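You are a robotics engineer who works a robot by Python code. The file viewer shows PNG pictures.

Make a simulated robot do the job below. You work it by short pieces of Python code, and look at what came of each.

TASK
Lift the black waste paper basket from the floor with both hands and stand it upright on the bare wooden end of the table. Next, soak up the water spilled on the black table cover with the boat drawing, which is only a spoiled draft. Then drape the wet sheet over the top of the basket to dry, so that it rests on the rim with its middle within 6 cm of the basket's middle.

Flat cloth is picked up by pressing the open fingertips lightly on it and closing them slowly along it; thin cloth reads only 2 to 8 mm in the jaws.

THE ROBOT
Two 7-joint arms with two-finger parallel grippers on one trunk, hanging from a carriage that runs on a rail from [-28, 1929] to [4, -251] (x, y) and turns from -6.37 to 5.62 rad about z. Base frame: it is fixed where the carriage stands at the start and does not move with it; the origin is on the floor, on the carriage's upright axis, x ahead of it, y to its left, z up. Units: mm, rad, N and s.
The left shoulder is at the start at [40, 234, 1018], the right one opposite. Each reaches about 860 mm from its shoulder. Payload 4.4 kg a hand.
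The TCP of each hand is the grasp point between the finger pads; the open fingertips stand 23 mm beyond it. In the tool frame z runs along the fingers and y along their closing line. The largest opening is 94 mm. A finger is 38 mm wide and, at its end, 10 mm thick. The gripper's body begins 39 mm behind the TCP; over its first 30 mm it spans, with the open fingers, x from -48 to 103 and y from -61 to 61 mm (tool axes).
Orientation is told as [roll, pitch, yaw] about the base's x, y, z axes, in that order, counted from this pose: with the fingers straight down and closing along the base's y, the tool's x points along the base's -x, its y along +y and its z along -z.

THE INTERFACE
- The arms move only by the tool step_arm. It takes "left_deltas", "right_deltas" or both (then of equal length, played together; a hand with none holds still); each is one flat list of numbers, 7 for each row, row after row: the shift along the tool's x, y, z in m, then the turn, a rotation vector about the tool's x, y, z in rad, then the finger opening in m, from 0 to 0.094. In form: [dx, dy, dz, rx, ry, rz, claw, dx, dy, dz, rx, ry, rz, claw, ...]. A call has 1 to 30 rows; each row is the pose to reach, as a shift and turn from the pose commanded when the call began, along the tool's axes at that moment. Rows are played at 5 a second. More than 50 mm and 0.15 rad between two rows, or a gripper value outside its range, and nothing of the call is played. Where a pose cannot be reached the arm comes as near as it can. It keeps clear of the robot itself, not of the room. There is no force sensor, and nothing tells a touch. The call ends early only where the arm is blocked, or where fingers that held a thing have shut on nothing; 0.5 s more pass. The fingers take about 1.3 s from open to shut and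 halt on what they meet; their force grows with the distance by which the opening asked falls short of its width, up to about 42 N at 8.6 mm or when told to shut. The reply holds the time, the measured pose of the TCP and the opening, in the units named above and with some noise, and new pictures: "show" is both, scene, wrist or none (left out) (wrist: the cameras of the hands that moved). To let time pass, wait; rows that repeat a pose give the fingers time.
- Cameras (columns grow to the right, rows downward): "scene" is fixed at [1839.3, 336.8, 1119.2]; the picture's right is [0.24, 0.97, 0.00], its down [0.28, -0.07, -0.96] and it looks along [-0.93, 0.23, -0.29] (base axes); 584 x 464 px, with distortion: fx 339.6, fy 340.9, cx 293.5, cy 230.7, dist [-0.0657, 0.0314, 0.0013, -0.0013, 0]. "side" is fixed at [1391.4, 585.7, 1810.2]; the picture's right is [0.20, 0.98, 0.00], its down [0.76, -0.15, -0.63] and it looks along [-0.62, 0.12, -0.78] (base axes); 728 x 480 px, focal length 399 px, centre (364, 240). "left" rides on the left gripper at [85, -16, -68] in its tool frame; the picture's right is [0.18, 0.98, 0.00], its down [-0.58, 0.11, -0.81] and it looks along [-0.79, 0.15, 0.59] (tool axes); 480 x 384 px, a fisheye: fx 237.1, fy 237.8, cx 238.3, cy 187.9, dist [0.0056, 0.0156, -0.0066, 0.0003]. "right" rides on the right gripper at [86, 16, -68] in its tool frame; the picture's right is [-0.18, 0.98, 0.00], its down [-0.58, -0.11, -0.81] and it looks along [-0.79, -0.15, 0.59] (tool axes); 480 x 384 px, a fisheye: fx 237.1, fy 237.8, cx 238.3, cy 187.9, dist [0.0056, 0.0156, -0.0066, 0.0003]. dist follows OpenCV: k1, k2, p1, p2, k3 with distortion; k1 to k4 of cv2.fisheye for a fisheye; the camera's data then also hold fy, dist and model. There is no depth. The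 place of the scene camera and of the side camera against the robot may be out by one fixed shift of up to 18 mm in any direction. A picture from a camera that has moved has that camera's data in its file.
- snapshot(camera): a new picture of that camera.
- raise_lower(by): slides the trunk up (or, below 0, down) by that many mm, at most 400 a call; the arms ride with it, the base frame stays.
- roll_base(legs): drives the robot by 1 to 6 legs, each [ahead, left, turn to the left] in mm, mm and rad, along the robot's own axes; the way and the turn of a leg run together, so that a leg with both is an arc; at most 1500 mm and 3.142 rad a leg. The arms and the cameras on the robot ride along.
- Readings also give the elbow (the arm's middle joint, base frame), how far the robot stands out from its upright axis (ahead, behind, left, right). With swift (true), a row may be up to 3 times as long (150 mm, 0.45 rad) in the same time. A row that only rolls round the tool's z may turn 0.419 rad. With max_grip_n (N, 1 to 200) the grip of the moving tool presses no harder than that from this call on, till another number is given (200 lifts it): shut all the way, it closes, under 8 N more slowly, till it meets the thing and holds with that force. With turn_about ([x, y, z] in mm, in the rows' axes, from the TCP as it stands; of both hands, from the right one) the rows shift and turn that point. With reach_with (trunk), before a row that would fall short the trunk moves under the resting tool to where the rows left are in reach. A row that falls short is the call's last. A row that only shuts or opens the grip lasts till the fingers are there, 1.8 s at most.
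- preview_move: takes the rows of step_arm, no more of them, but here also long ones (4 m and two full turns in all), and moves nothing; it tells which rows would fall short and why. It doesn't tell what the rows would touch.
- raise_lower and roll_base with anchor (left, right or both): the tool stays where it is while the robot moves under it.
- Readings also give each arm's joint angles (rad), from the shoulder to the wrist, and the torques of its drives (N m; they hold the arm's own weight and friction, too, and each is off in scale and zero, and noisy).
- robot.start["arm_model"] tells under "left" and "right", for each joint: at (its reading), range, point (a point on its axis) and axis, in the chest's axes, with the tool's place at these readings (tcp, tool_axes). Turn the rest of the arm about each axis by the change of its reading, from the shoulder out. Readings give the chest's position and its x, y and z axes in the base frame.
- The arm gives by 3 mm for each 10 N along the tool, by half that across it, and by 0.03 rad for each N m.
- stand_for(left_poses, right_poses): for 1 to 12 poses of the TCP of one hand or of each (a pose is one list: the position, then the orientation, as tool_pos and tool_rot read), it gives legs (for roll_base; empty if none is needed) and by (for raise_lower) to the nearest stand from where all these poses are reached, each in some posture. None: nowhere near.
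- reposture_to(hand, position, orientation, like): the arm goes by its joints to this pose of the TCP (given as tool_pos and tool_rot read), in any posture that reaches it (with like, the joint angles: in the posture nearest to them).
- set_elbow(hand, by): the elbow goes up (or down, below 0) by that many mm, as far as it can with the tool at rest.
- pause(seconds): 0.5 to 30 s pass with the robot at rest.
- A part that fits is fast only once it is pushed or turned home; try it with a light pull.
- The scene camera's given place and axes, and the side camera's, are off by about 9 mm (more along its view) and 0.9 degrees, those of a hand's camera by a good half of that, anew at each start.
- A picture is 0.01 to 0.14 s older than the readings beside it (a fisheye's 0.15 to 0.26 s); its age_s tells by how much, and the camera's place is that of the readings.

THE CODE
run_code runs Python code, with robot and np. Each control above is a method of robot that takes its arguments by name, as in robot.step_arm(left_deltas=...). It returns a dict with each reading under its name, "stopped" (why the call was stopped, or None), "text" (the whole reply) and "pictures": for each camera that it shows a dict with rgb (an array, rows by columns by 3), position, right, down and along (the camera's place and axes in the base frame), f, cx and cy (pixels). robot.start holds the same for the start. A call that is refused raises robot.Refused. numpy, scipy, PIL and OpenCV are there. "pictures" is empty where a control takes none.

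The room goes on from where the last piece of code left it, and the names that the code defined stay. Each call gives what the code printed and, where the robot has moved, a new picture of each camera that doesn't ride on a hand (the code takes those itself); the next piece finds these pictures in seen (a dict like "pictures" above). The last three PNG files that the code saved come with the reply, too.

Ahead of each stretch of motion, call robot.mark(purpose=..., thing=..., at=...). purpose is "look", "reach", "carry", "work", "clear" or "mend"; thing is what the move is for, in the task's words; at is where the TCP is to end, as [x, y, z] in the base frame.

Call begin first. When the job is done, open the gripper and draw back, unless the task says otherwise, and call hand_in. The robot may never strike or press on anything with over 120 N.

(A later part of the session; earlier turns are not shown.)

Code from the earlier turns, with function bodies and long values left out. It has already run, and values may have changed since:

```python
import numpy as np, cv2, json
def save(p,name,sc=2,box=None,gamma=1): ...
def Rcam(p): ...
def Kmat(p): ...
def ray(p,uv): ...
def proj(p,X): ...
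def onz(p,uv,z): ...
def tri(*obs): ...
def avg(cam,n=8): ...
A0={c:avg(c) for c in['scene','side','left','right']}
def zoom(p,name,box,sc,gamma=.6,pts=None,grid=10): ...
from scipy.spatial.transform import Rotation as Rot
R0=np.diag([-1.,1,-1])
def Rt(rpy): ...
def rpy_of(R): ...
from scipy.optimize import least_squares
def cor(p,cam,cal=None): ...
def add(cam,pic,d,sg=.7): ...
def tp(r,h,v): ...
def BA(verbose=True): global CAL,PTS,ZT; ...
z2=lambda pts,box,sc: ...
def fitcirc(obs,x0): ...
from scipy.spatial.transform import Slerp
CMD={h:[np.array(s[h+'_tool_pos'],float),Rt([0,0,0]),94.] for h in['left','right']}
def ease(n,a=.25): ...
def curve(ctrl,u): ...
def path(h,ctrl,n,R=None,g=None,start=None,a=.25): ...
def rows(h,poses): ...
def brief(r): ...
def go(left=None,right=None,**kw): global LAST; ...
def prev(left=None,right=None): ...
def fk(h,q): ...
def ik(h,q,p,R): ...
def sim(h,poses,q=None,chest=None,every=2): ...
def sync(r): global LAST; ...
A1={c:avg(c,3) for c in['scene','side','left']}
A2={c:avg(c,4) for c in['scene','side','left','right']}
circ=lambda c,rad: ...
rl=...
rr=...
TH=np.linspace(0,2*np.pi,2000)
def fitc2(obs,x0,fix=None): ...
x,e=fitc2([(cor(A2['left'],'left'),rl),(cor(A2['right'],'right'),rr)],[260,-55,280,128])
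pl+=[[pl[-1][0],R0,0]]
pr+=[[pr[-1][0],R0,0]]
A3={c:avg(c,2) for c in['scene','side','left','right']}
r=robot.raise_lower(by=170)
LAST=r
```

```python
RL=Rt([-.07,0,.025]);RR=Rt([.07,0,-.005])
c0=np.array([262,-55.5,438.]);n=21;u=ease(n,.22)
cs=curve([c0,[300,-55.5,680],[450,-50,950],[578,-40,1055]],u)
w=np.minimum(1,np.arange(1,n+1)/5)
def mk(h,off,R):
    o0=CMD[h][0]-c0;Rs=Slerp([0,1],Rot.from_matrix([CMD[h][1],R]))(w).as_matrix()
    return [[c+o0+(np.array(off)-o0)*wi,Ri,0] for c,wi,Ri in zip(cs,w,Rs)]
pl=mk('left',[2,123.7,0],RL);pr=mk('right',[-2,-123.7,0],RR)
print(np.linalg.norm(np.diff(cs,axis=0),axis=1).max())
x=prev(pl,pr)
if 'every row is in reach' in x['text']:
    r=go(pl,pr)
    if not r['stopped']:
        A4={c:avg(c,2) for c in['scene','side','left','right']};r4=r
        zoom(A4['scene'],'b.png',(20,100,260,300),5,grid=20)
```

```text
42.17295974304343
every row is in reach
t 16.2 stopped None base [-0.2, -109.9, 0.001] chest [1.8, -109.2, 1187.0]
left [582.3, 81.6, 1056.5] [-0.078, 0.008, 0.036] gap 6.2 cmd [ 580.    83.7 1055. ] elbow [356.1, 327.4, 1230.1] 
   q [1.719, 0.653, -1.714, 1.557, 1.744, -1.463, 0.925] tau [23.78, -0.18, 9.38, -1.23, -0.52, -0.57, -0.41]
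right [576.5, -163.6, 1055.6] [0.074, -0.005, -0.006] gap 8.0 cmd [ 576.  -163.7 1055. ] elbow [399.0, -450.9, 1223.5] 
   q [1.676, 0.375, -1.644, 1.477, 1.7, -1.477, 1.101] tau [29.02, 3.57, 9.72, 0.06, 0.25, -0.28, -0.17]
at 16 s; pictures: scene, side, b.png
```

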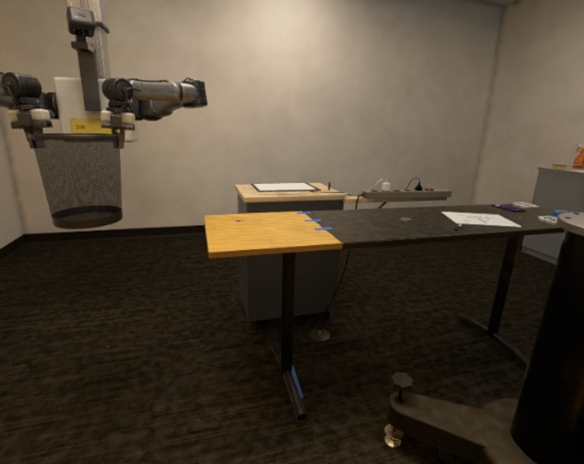

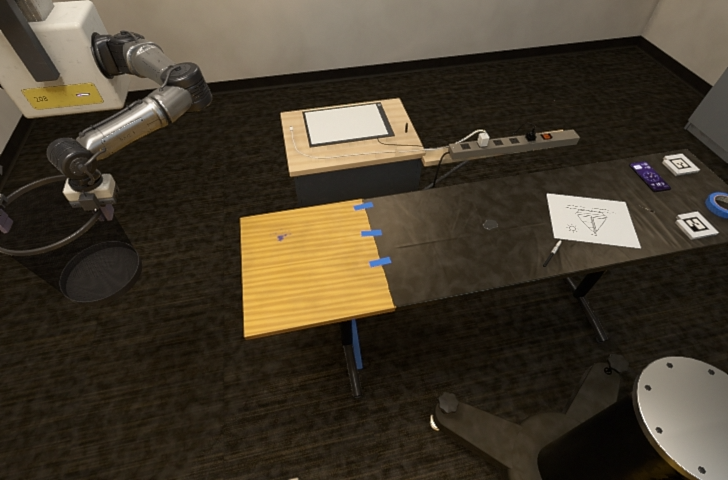

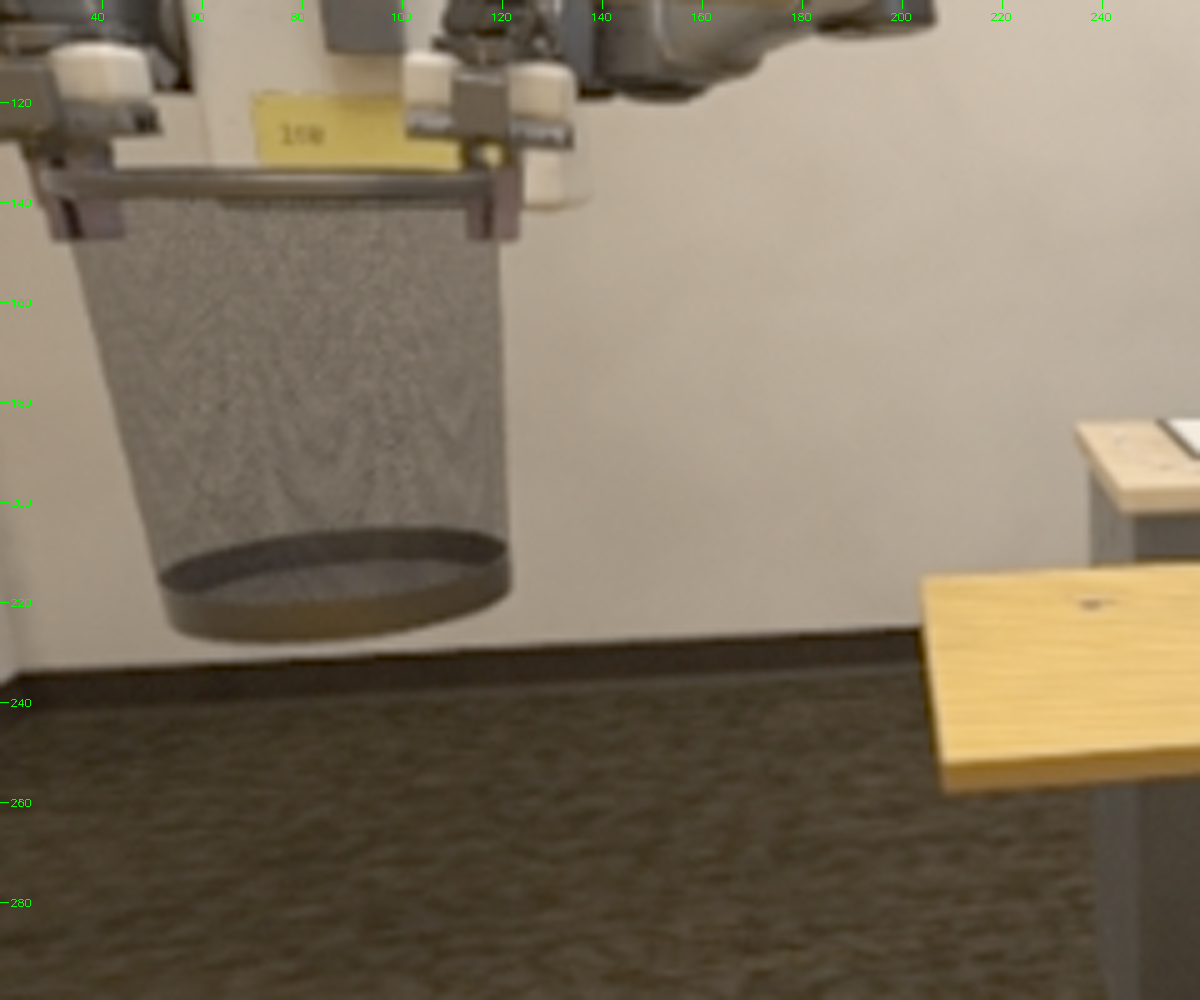

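```python
q=proj(cor(A4['scene'],'scene'),circ([579.4,-41,788],100));print(q[:,1].max(),q[:,0].min(),q[:,0].max())
if abs(q[:,1].max()-228.2)<4:
    b0=np.array(LAST['robot x, y, heading'])
    r=robot.roll_base(legs=[[-8.4,612,0]]);LAST=r
    b1=np.array(r['robot x, y, heading'])
    for h in CMD: CMD[h][0]=CMD[h][0]+np.r_[(b1-b0)[:2],0]
    brief(r)
    A5={c:avg(c,4) for c in['scene','side','left','right']};r5=r
    for h in['left','right']: zoom(A5[h],h+'.png',(0,0,480,260),3,grid=20,gamma=.8,pts=proj(cor(A5[h],h),list(PTS.values())))
    zoom(A5['scene'],'b.png',(190,100,370,270),6,grid=10)
```

```text
227.57799879150957 56.96532980599045 121.42888503003252
t 19.9 stopped None base [-6.0, 502.4, -0.002] chest [-8.5, 502.3, 1187.4]
left [572.2, 692.7, 1055.7] [-0.077, 0.007, 0.033] gap 6.2 cmd [ 574.2  696.  1055. ] elbow [344.5, 936.7, 1229.0] 
   q [1.719, 0.651, -1.714, 1.557, 1.742, -1.463, 0.923] tau [24.14, 0.17, 9.23, -1.29, -0.46, -0.51, -0.31]
right [567.3, 446.4, 1054.5] [0.075, -0.004, -0.011] gap 8.0 cmd [ 570.2  448.6 1055. ] elbow [388.8, 156.9, 1223.3] 
   q [1.674, 0.377, -1.644, 1.48, 1.698, -1.475, 1.105] tau [28.87, 2.84, 8.99, -0.27, 0.25, -0.44, -0.24]
at 20 s; pictures: scene, side, left.png, right.png, b.png
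```

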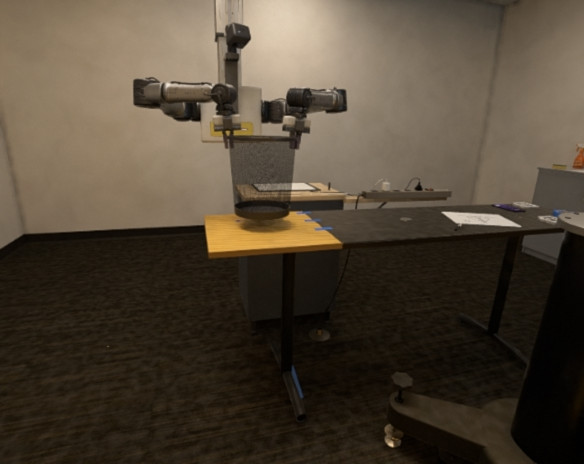

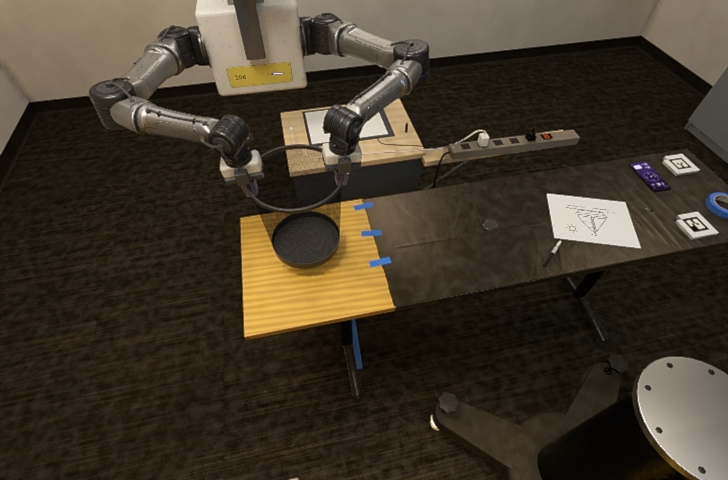

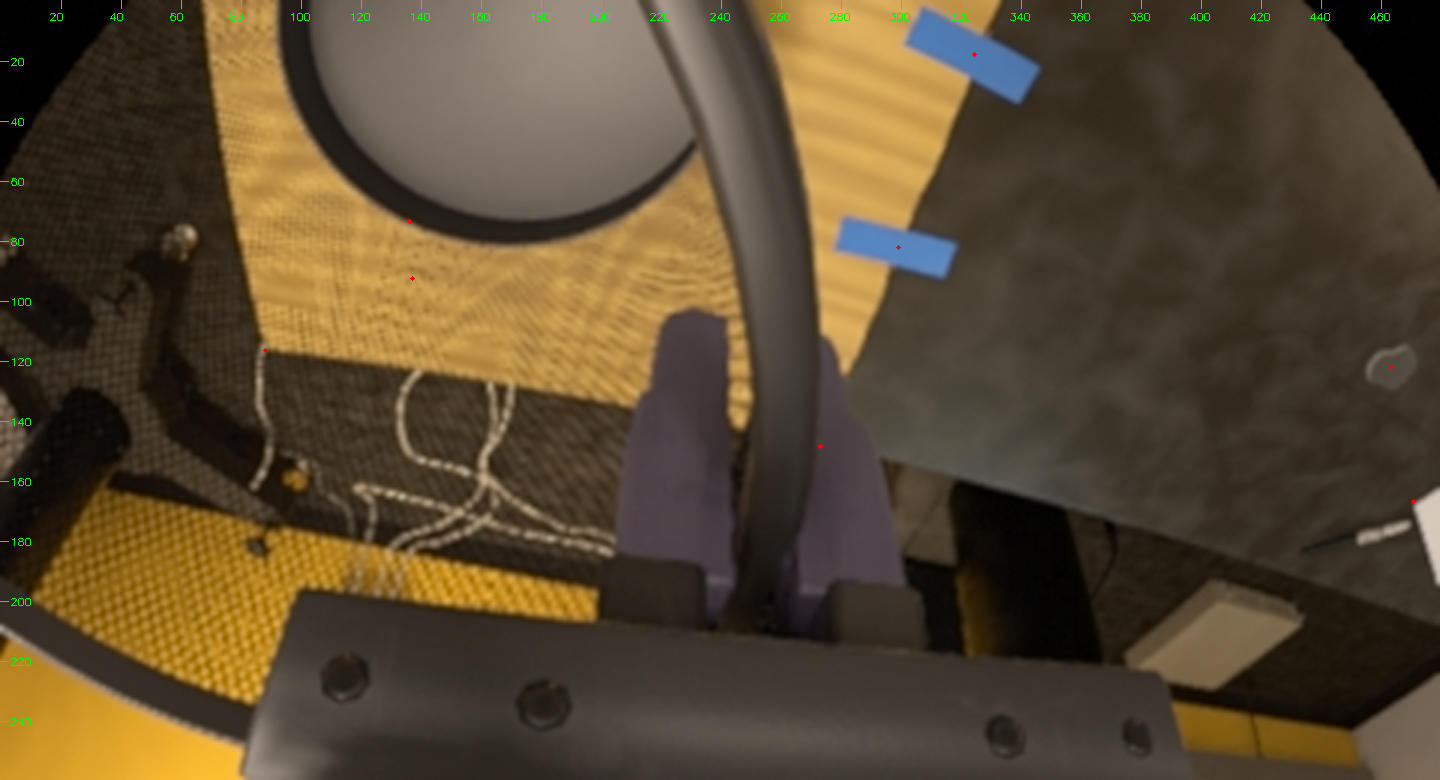

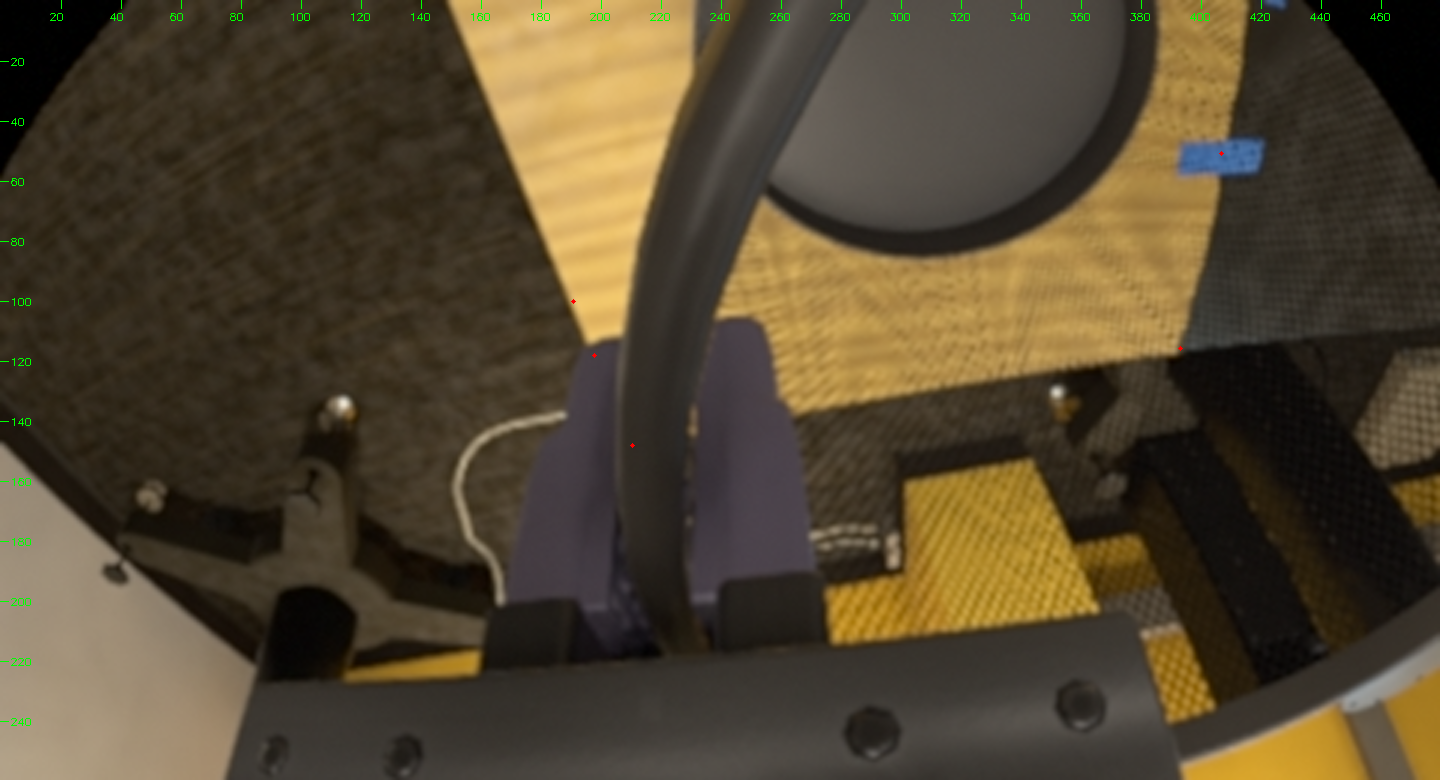

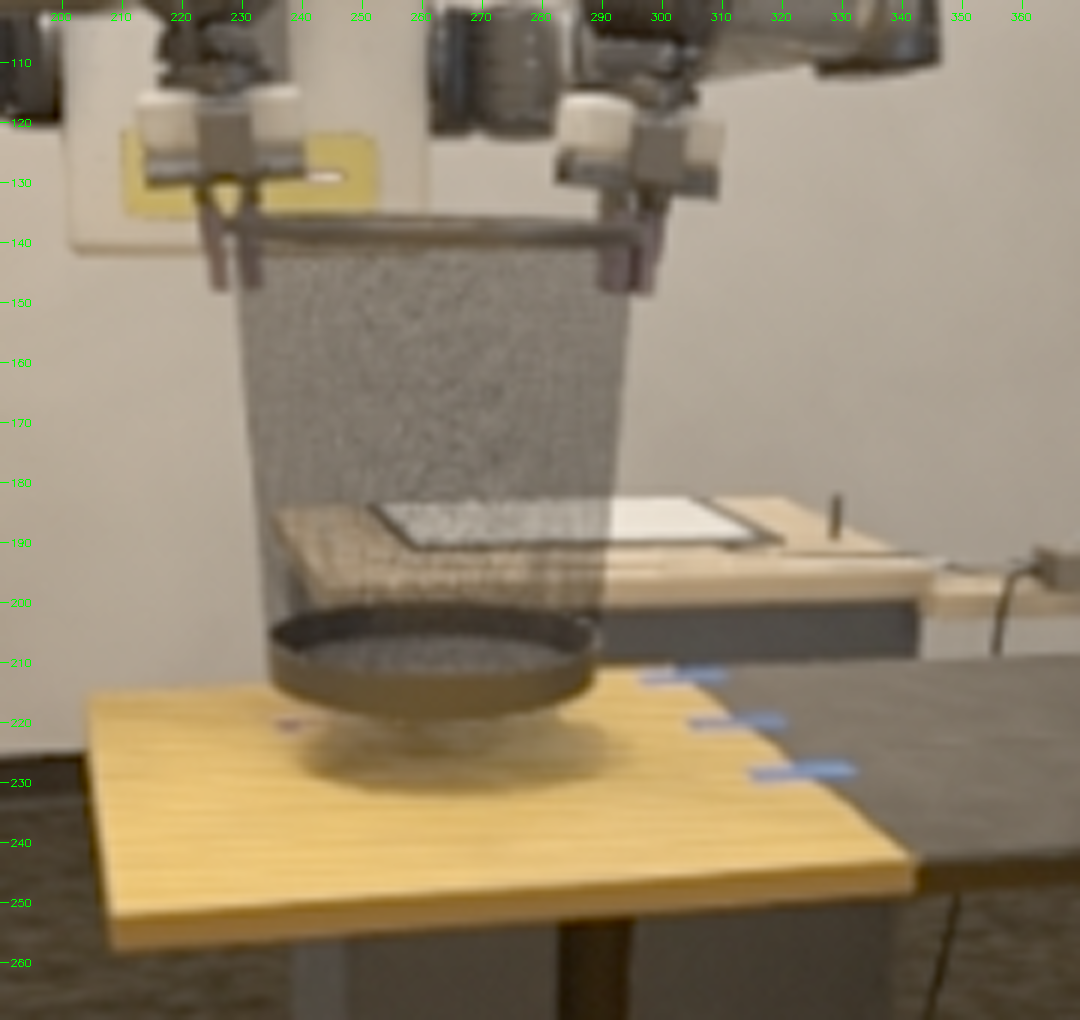

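```python
zz=lambda d,box,sc:{k:z2([v],box,sc)[0] for k,v in d.items()}
add('left',A5['left'],zz(dict(T_t2=(972,56),T_t3=(896,247),T_pud=(1391,367),T_p3=(1413,505),T_c1=(264,350)),(0,0),3))
add('right',A5['right'],zz(dict(T_t3=(1221,157),T_e1=(1180,352)),(0,0),3))
add('left',A1['left'],zz(dict(T_c1=(310,659),T_e0=(1237,242),T_t1=(1201,290),T_t2=(1088,452),T_t3=(984,587),T_st=(718,218),F_b0=(141,392),F_b1=(137,463)),(160,0),4),1.2)
BA()
dz=ZT+268-1.5-1055
pl=path('left',[CMD['left'][0]+[0,0,dz]],7,a=.45);pr=path('right',[CMD['right'][0]+[0,0,dz]],7,a=.45)
r=go(pl,pr)
A6={c:avg(c,2) for c in['scene','side']}
zoom(A6['scene'],'b.png',(190,100,370,270),6,grid=10)
```

```text
scene [10.9  9.5 -6.6] [-0.34, 1.36, -1.13]
side [4.6 5.4 9. ] [-0.61, 0.15, 0.19]
left [-1.4  1.2 -0.9] [-0.24, -0.48, -0.1]
right [-0.2  0.3 -0.3] [-0.14, 0.14, 0.1]
F_b0 [1109.9  160.3   34. ] [14.3  4.5 21.1]
F_b1 [1229.8  162.3   40.6] [17.2  4.7 22.1]
T_c0 [373.2 346.9 736.4] [4.7 2.4 2.2]
T_c1 [838.7 353.  736.3] [2.7 2.  2.1]
T_e0 [368.5 792.7 736.5] [3.  2.7 2.2]
T_e1 [834.4 799.7 736.5] [2.8 2.4 2.2]
T_p0 [ 479.8 1477.4  736.4] [5.3 5.8 2.2]
T_p1 [ 581.8 1740.8  736.4] [5.5 7.5 2.2]
T_p2 [ 784.5 1662.9  736.4] [4.9 6.7 2.2]
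T_p3 [ 683.6 1396.5  736.5] [3.6 4.6 2.2]
T_pud [ 583.5 1209.   736.3] [3.2 3.6 2.2]
T_st [495.5 481.8 736.5] [2.6 1.8 2.1]
T_t1 [406.4 788.9 736.5] [3.  2.6 2.2]
T_t2 [537.2 790.9 736.4] [2.6 2.  2.2]
T_t3 [662.2 793.1 736.4] [2.4 2.  2.2]
res scene T_p3 [ 2.  -0.1]
res left T_st [-1.3 -0.6]
ZT 736.4259372112077 2.122348521706029 cost 17.48852972420185
t 21.5 stopped None base [-6.1, 502.7, -0.002] chest [-8.2, 502.4, 1187.9]
left [574.2, 692.9, 1008.6] [-0.081, 0.004, 0.038] gap 6.4 cmd [ 574.2  696.  1002.9] elbow [350.7, 938.4, 1203.4] 
   q [1.641, 0.653, -1.728, 1.562, 1.679, -1.393, 0.932] tau [19.01, -1.87, 7.03, -0.45, -0.31, 0.47, -0.17]
right [568.3, 447.1, 1007.7] [0.079, -0.009, -0.008] gap 8.0 cmd [ 570.2  448.6 1002.9] elbow [388.7, 158.9, 1195.6] 
   q [1.599, 0.379, -1.667, 1.482, 1.632, -1.414, 1.105] tau [24.14, 1.2, 7.42, 0.92, 0.05, 0.5, -0.02]
at 22 s; pictures: scene, side, b.png
```

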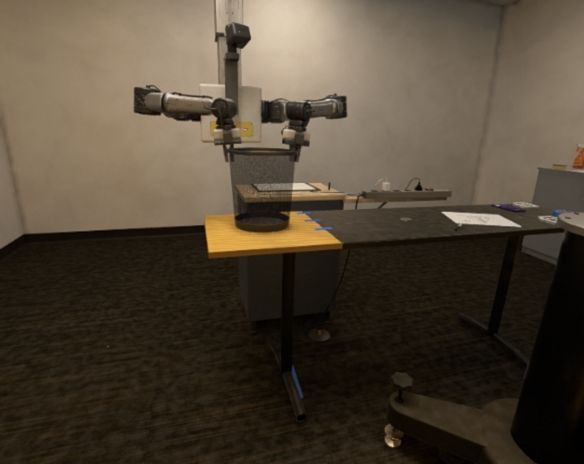

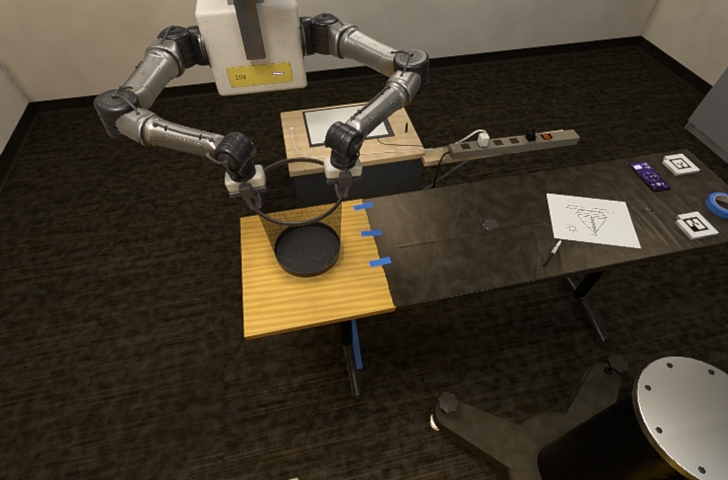

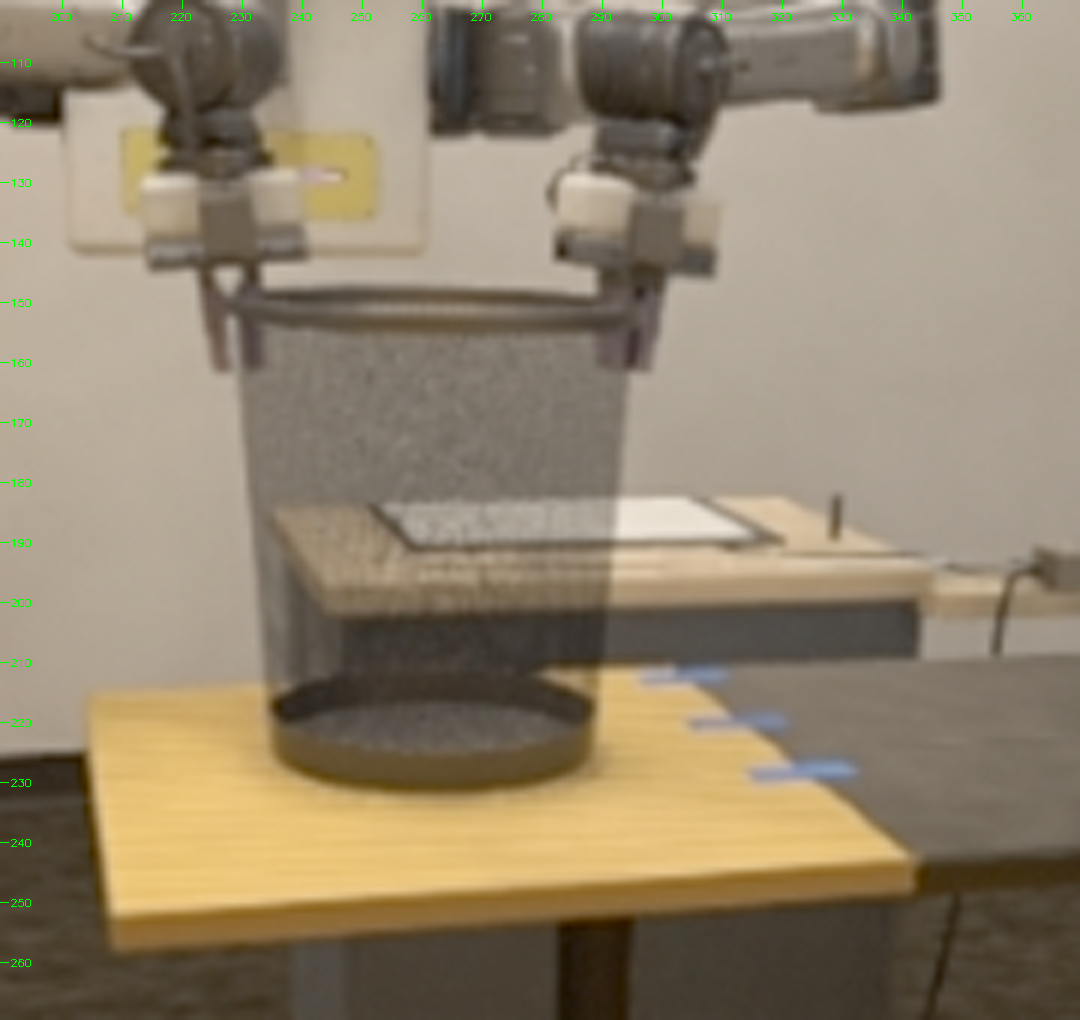

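```python
S=cor(A0['side'],'side')
pc=onz(S,[(546.2,192.6),(625.2,201.6),(641,248),(553.8,237.5)],741);print(pc,pc.mean(0),[np.linalg.norm(pc[i]-pc[i-1]) for i in range(4)])
d=(pc[1]-pc[0])+(pc[2]-pc[3]);YAW=np.arctan2(d[1],d[0]);print(YAW)
print(robot.stand_for(left_poses=[[*pc.mean(0)[:2],760,0,0,YAW]])['text'])
print(robot.stand_for(left_poses=[[*pc.mean(0)[:2],760,0,0,YAW],[586,1207,760,0,0,YAW]])['text'])
robot.mark(purpose='clear',thing='black waste paper basket',at=[590,730,1095])
ol=[CMD['left'][0]+[0,-2,3],CMD['left'][1],50];orr=[CMD['right'][0]+[-1,-1,3],CMD['right'][1],50]
pl=[ol]+path('left',[ol[0]+[0,5,60],ol[0]+[2,10,85],[590,730,1095]],9,R=R0,g=70,start=ol)
pr=[orr]+path('right',[orr[0]+[0,-6,90],orr[0]+[0,-20,100],[490,290,1110]],9,R=R0,g=70,start=orr)
print(np.array([p[0] for p in pr]))
x=prev(pl,pr)
```

```text
[[ 483.1 1473.5  741. ]
 [ 584.5 1735.1  741. ]
 [ 787.2 1658.2  741. ]
 [ 687.2 1395.4  741. ]] [ 635.5 1565.6  741. ] [np.float64(218.50597650080354), np.float64(280.5639257261627), np.float64(216.76374860640686), np.float64(281.21362888950506)]
1.204055033644343
legs: [[-10.4, 689.8, 0.0], [0.0, 0.0, -0.524]]
by: -100.0
legs: [[-10.4, 689.8, 0.0], [0.0, 0.0, -0.524]]
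by: -100.0
[[ 569.2  447.6 1005.9]
 [ 569.2  447.1 1013.5]
 [ 569.   444.3 1039.4]
 [ 566.2  434.4 1072.5]
 [ 555.6  410.3 1094.6]
 [ 540.2  380.2 1103.4]
 [ 523.7  349.6 1107.1]
 [ 506.7  319.2 1108.9]
 [ 493.8  296.6 1109.8]
 [ 490.   290.  1110. ]]
every row is in reach
at 22 s; pictures: scene, side
```

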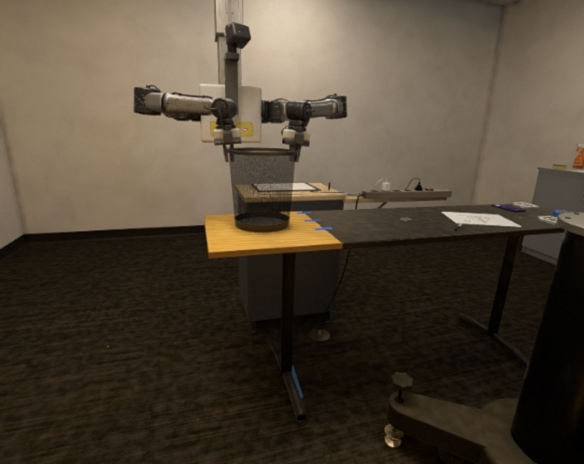

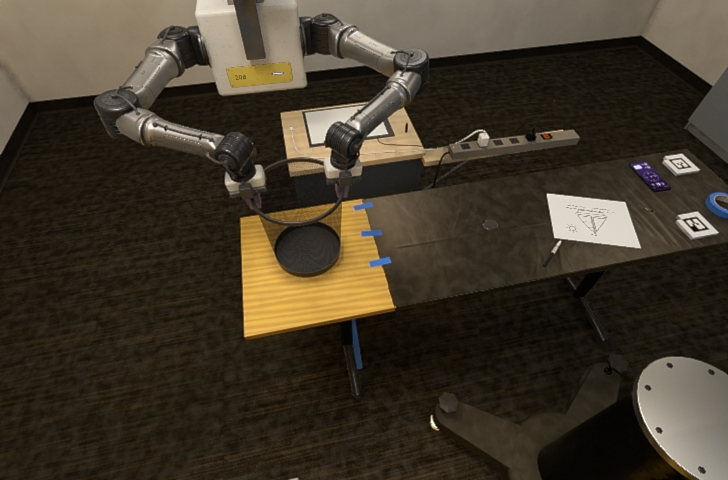

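```python
robot.mark(purpose='clear',thing='black waste paper basket',at=[574,702,1095])
pl=[ol]+path('left',[[574,702,1095]],5,R=R0,g=70,start=ol)
pr=[orr]+path('right',[[569,440,1095]],5,R=R0,g=70,start=orr)
r=go(pl,pr)
A7={c:avg(c,3) for c in['scene','side','left','right']};r7=r
for h in['left','right']: zoom(A7[h],h+'.png',(0,0,480,260),3,grid=20,gamma=.8,pts=proj(cor(A7[h],h),circ([571,570,1019],128)))
zoom(A7['side'],'b.png',(220,130,400,290),6,pts=proj(cor(A7['side'],'side'),circ([571,570,1019],128)))
```

```text
t 23.2 stopped None base [-6.1, 502.7, -0.002] chest [-8.5, 502.2, 1187.2]
left [573.8, 698.3, 1095.3] [-0.012, 0.008, 0.008] gap 69.6 cmd [ 574.  702. 1095.] elbow [345.5, 934.3, 1250.7] 
   q [1.782, 0.637, -1.696, 1.538, 1.752, -1.573, 0.901] tau [22.46, -0.59, 9.12, -0.38, -0.05, -0.03, 0.04]
right [565.6, 435.8, 1095.9] [0.008, -0.007, -0.008] gap 70.3 cmd [ 569.  440. 1095.] elbow [387.1, 161.5, 1244.9] 
   q [1.74, 0.372, -1.63, 1.47, 1.723, -1.58, 1.101] tau [27.35, 0.67, 9.3, -0.13, 0.52, 0.11, -0.12]
at 23 s; pictures: scene, side, left.png, right.png, b.png
```

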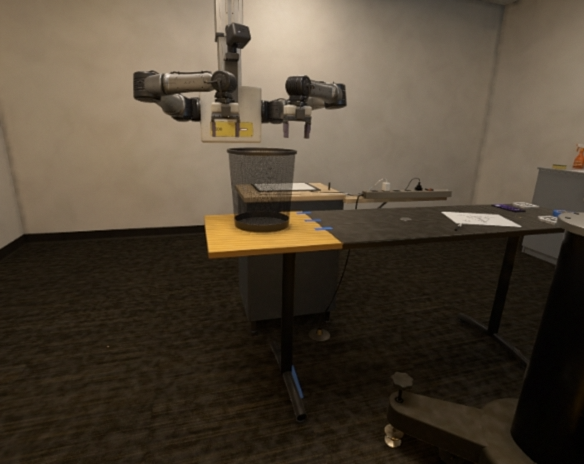

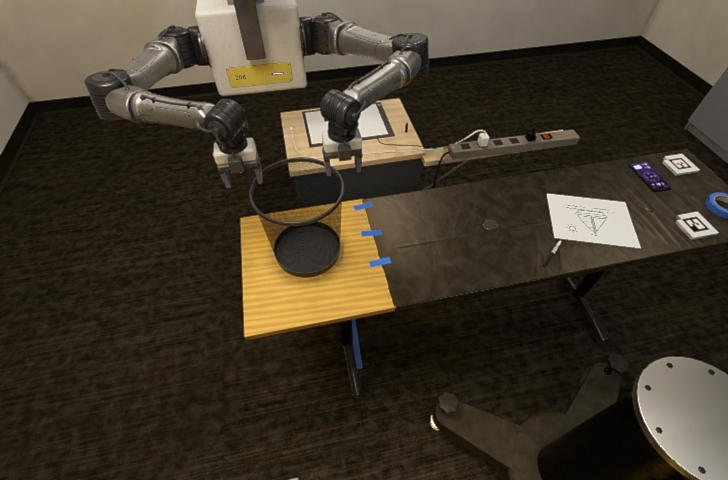

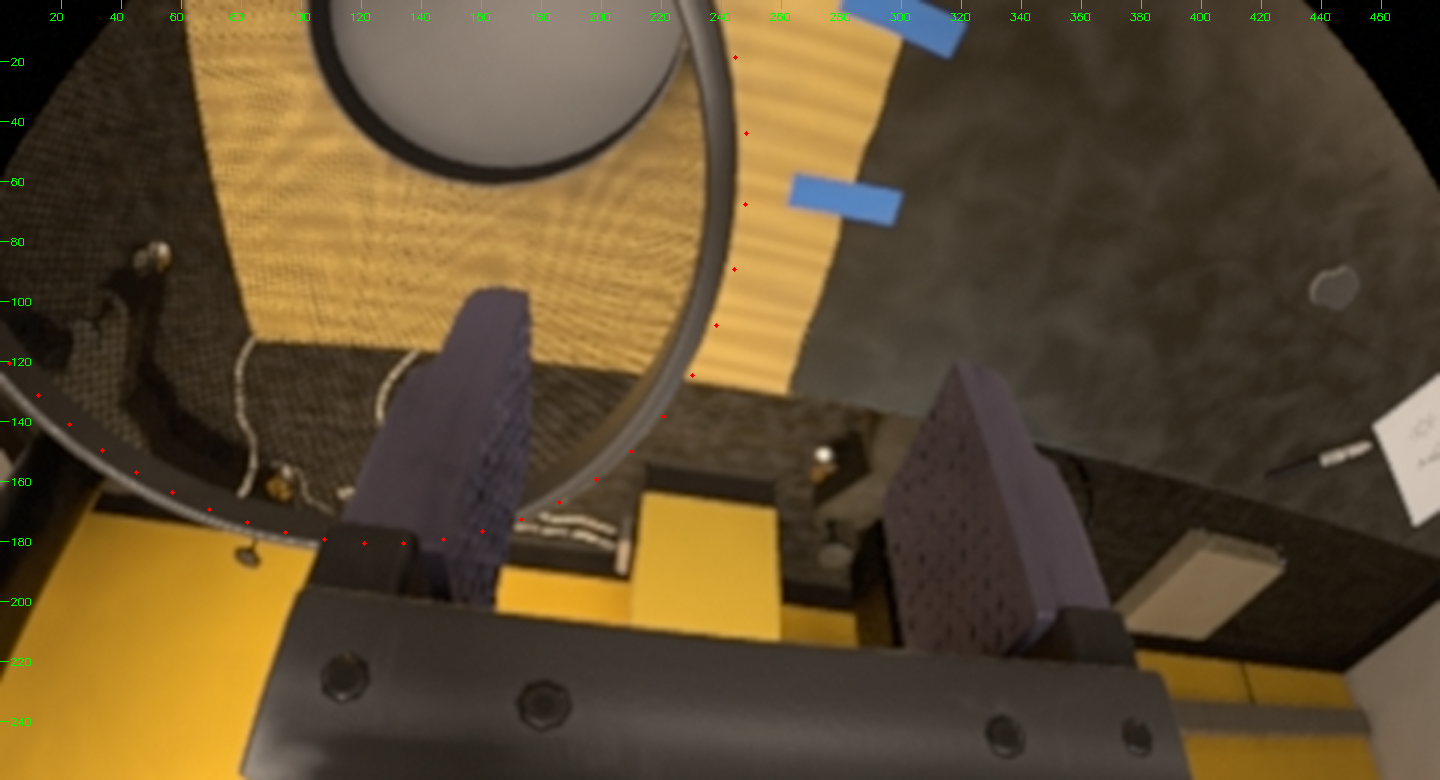

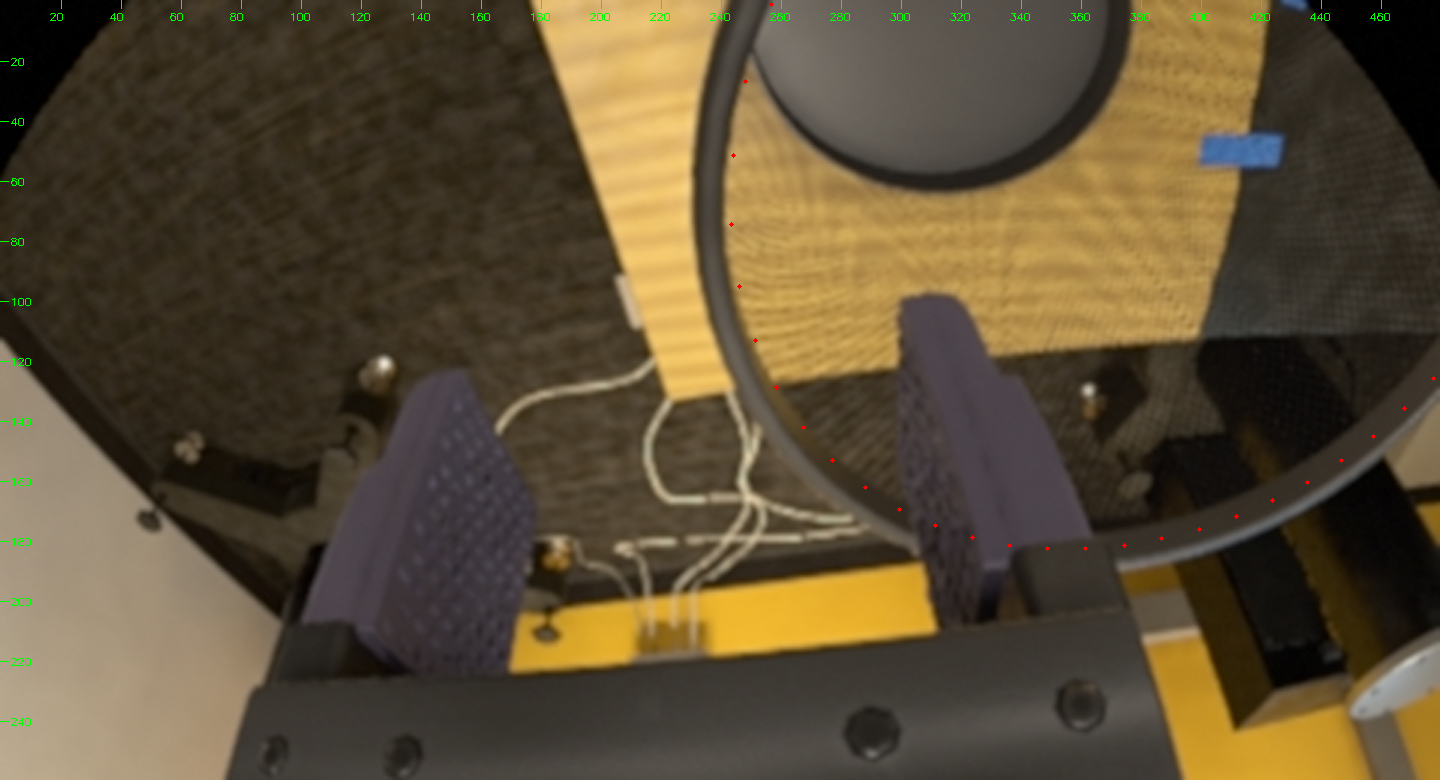

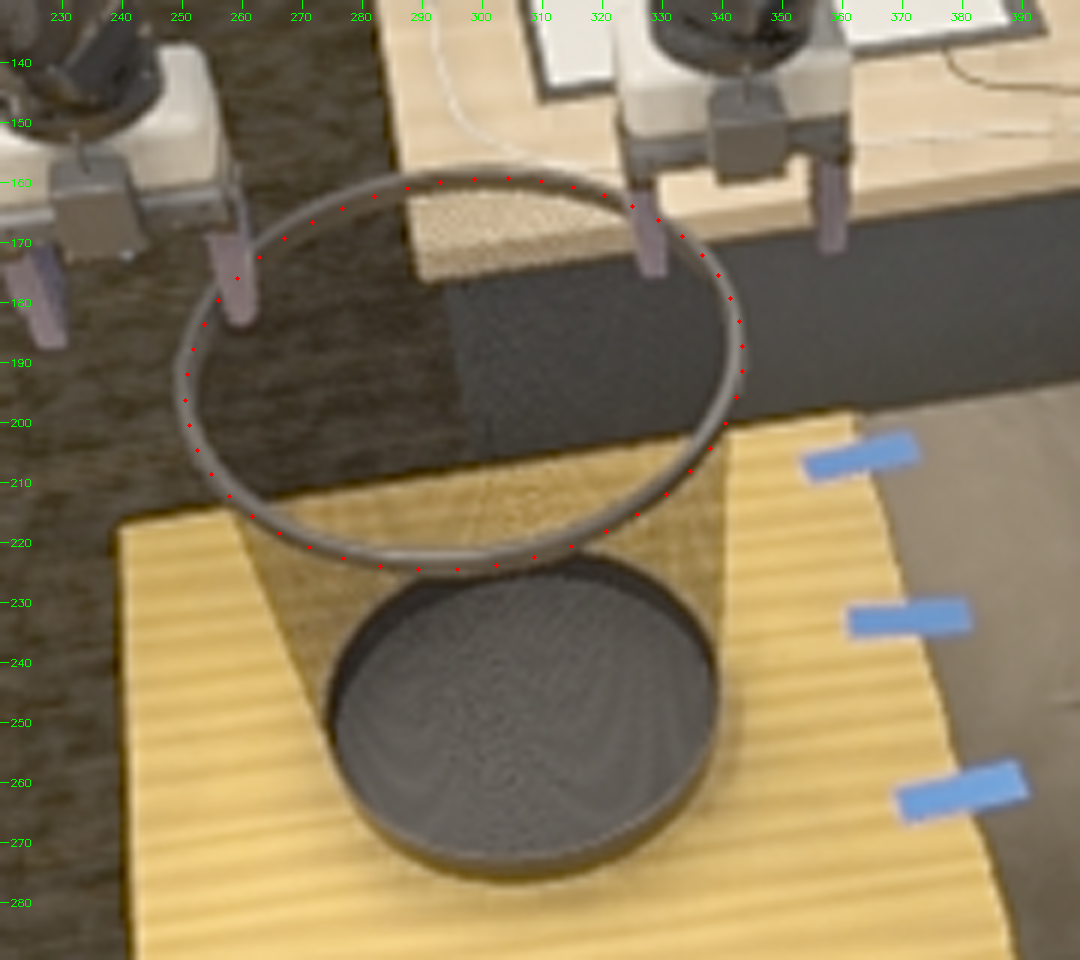

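```python
PC=pc.mean(0)
robot.mark(purpose='reach',thing='boat drawing',at=[float(PC[0]),float(PC[1]),763])
r=robot.roll_base(legs=[[-11.5,700,0],[0,0,-.5]]);sync(r)
A8={c:avg(c,3) for c in['scene','side','left','right']};r8=r
RP=Rt([0,0,YAW])
pl=path('left',[[625,1450,1050],[PC[0],PC[1]-5,930],[PC[0],PC[1],850]],18,R=RP,g=80)
prev(pl+path('left',[[PC[0],PC[1],760]],3,start=pl[-1]));q=sim('left',pl,every=4)
zoom(A8['left'],'left.png',(0,0,480,260),3,grid=20,gamma=.7,pts=proj(cor(A8['left'],'left'),list(PTS.values())))
```

```text
t 28.4 stopped None base [-17.6, 1191.6, -0.491] chest [-15.4, 1190.8, 1187.9]
left [587.6, 1088.8, 1095.4] [-0.01, 0.008, -0.481] gap 69.6 cmd [ 587.6 1088.8 1095.4] elbow [496.1, 1402.9, 1250.7] 
   q [1.782, 0.637, -1.696, 1.538, 1.752, -1.573, 0.901] tau [22.3, -0.85, 9.15, -0.39, 0.07, 0.14, -0.02]
right [457.5, 861.9, 1094.3] [0.01, -0.008, -0.499] gap 70.3 cmd [ 457.5  861.9 1094.3] elbow [168.7, 703.2, 1246.4] 
   q [1.738, 0.37, -1.628, 1.468, 1.723, -1.58, 1.101] tau [27.68, 1.3, 8.8, -0.27, 0.49, 0.05, -0.1]
every row is in reach
left [ 595.7 1166.8 1083.8] [1.72, 0.09, -1.66, 1.1, 1.75, -1.57, 0.76] 0.0 elbow [ 396.7 1426.  1240.6]
left [ 612.  1326.1 1045.7] [1.69, 0.43, -1.72, 1.29, 1.71, -1.5, 1.09] 0.0 elbow [ 376.3 1552.1 1225.2]
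left [ 627.  1474.6  976.7] [1.6, 0.65, -1.78, 1.24, 1.66, -1.4, 1.31] 0.0 elbow [ 342.1 1626.2 1191.4]
left [ 635.4 1562.9  867.6] [1.42, 0.67, -1.81, 0.99, 1.65, -1.23, 1.48] 0.0 elbow [ 333.5 1632.4 1134.6]
left [ 635.5 1565.6  850. ] [1.39, 0.65, -1.81, 0.95, 1.66, -1.21, 1.51] 0.0 elbow [ 334.8 1627.6 1124.8]
at 28 s; pictures: scene, side, left.png
```

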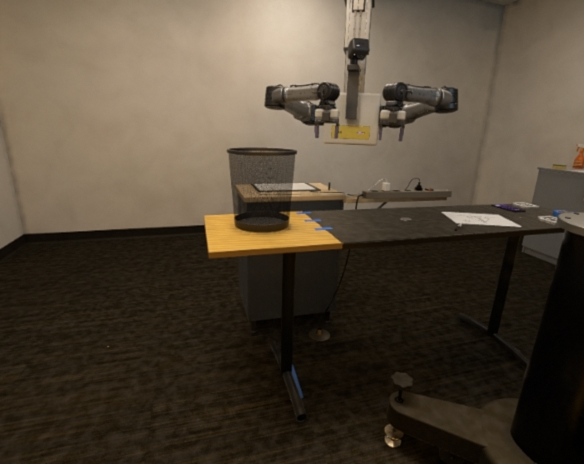

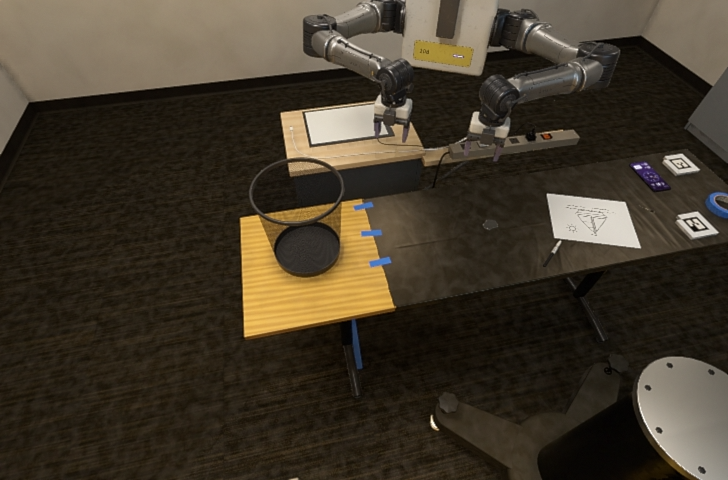

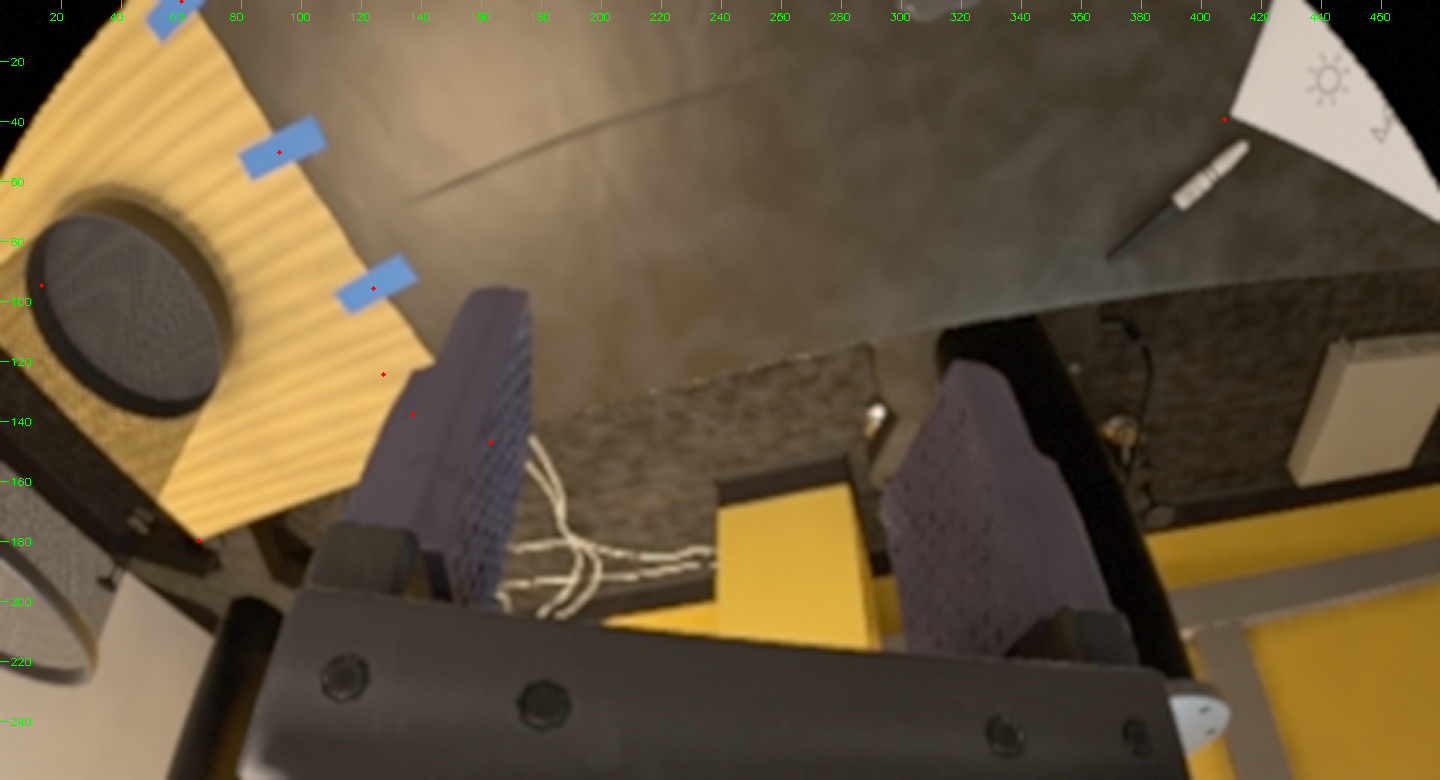

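```python
r=go(pl)
A9={c:avg(c,3) for c in['scene','side','left','right']};r9=r
zoom(A9['left'],'left.png',(0,0,480,260),3,grid=20,gamma=.7,pts=proj(cor(A9['left'],'left'),pc))
zoom(A9['side'],'b.png',(465,120,728,290),6,gamma=.8)
zoom(A9['right'],'right.png',(0,0,480,260),3,grid=20,gamma=.7)
```

```text
t 32.5 stopped None base [-17.5, 1191.5, -0.493] chest [-15.5, 1190.3, 1188.4]
left [636.2, 1563.7, 847.7] [0.002, -0.003, 1.199] gap 79.7 cmd [ 635.5 1565.6  850. ] elbow [366.0, 1666.1, 1166.6] 
   q [1.405, 1.447, -1.908, 1.436, 1.62, -1.073, 1.674] tau [10.32, 3.99, 7.86, -0.17, -0.09, 0.09, -0.04]
right [456.8, 860.6, 1096.6] [0.008, -0.008, -0.499] gap 70.3 cmd [ 457.5  861.9 1094.3] elbow [169.9, 698.5, 1248.6] 
   q [1.738, 0.37, -1.63, 1.468, 1.721, -1.58, 1.101] tau [26.69, 1.47, 8.79, -0.38, 0.53, 0.08, -0.16]
at 32 s; pictures: scene, side, left.png, b.png, right.png
```

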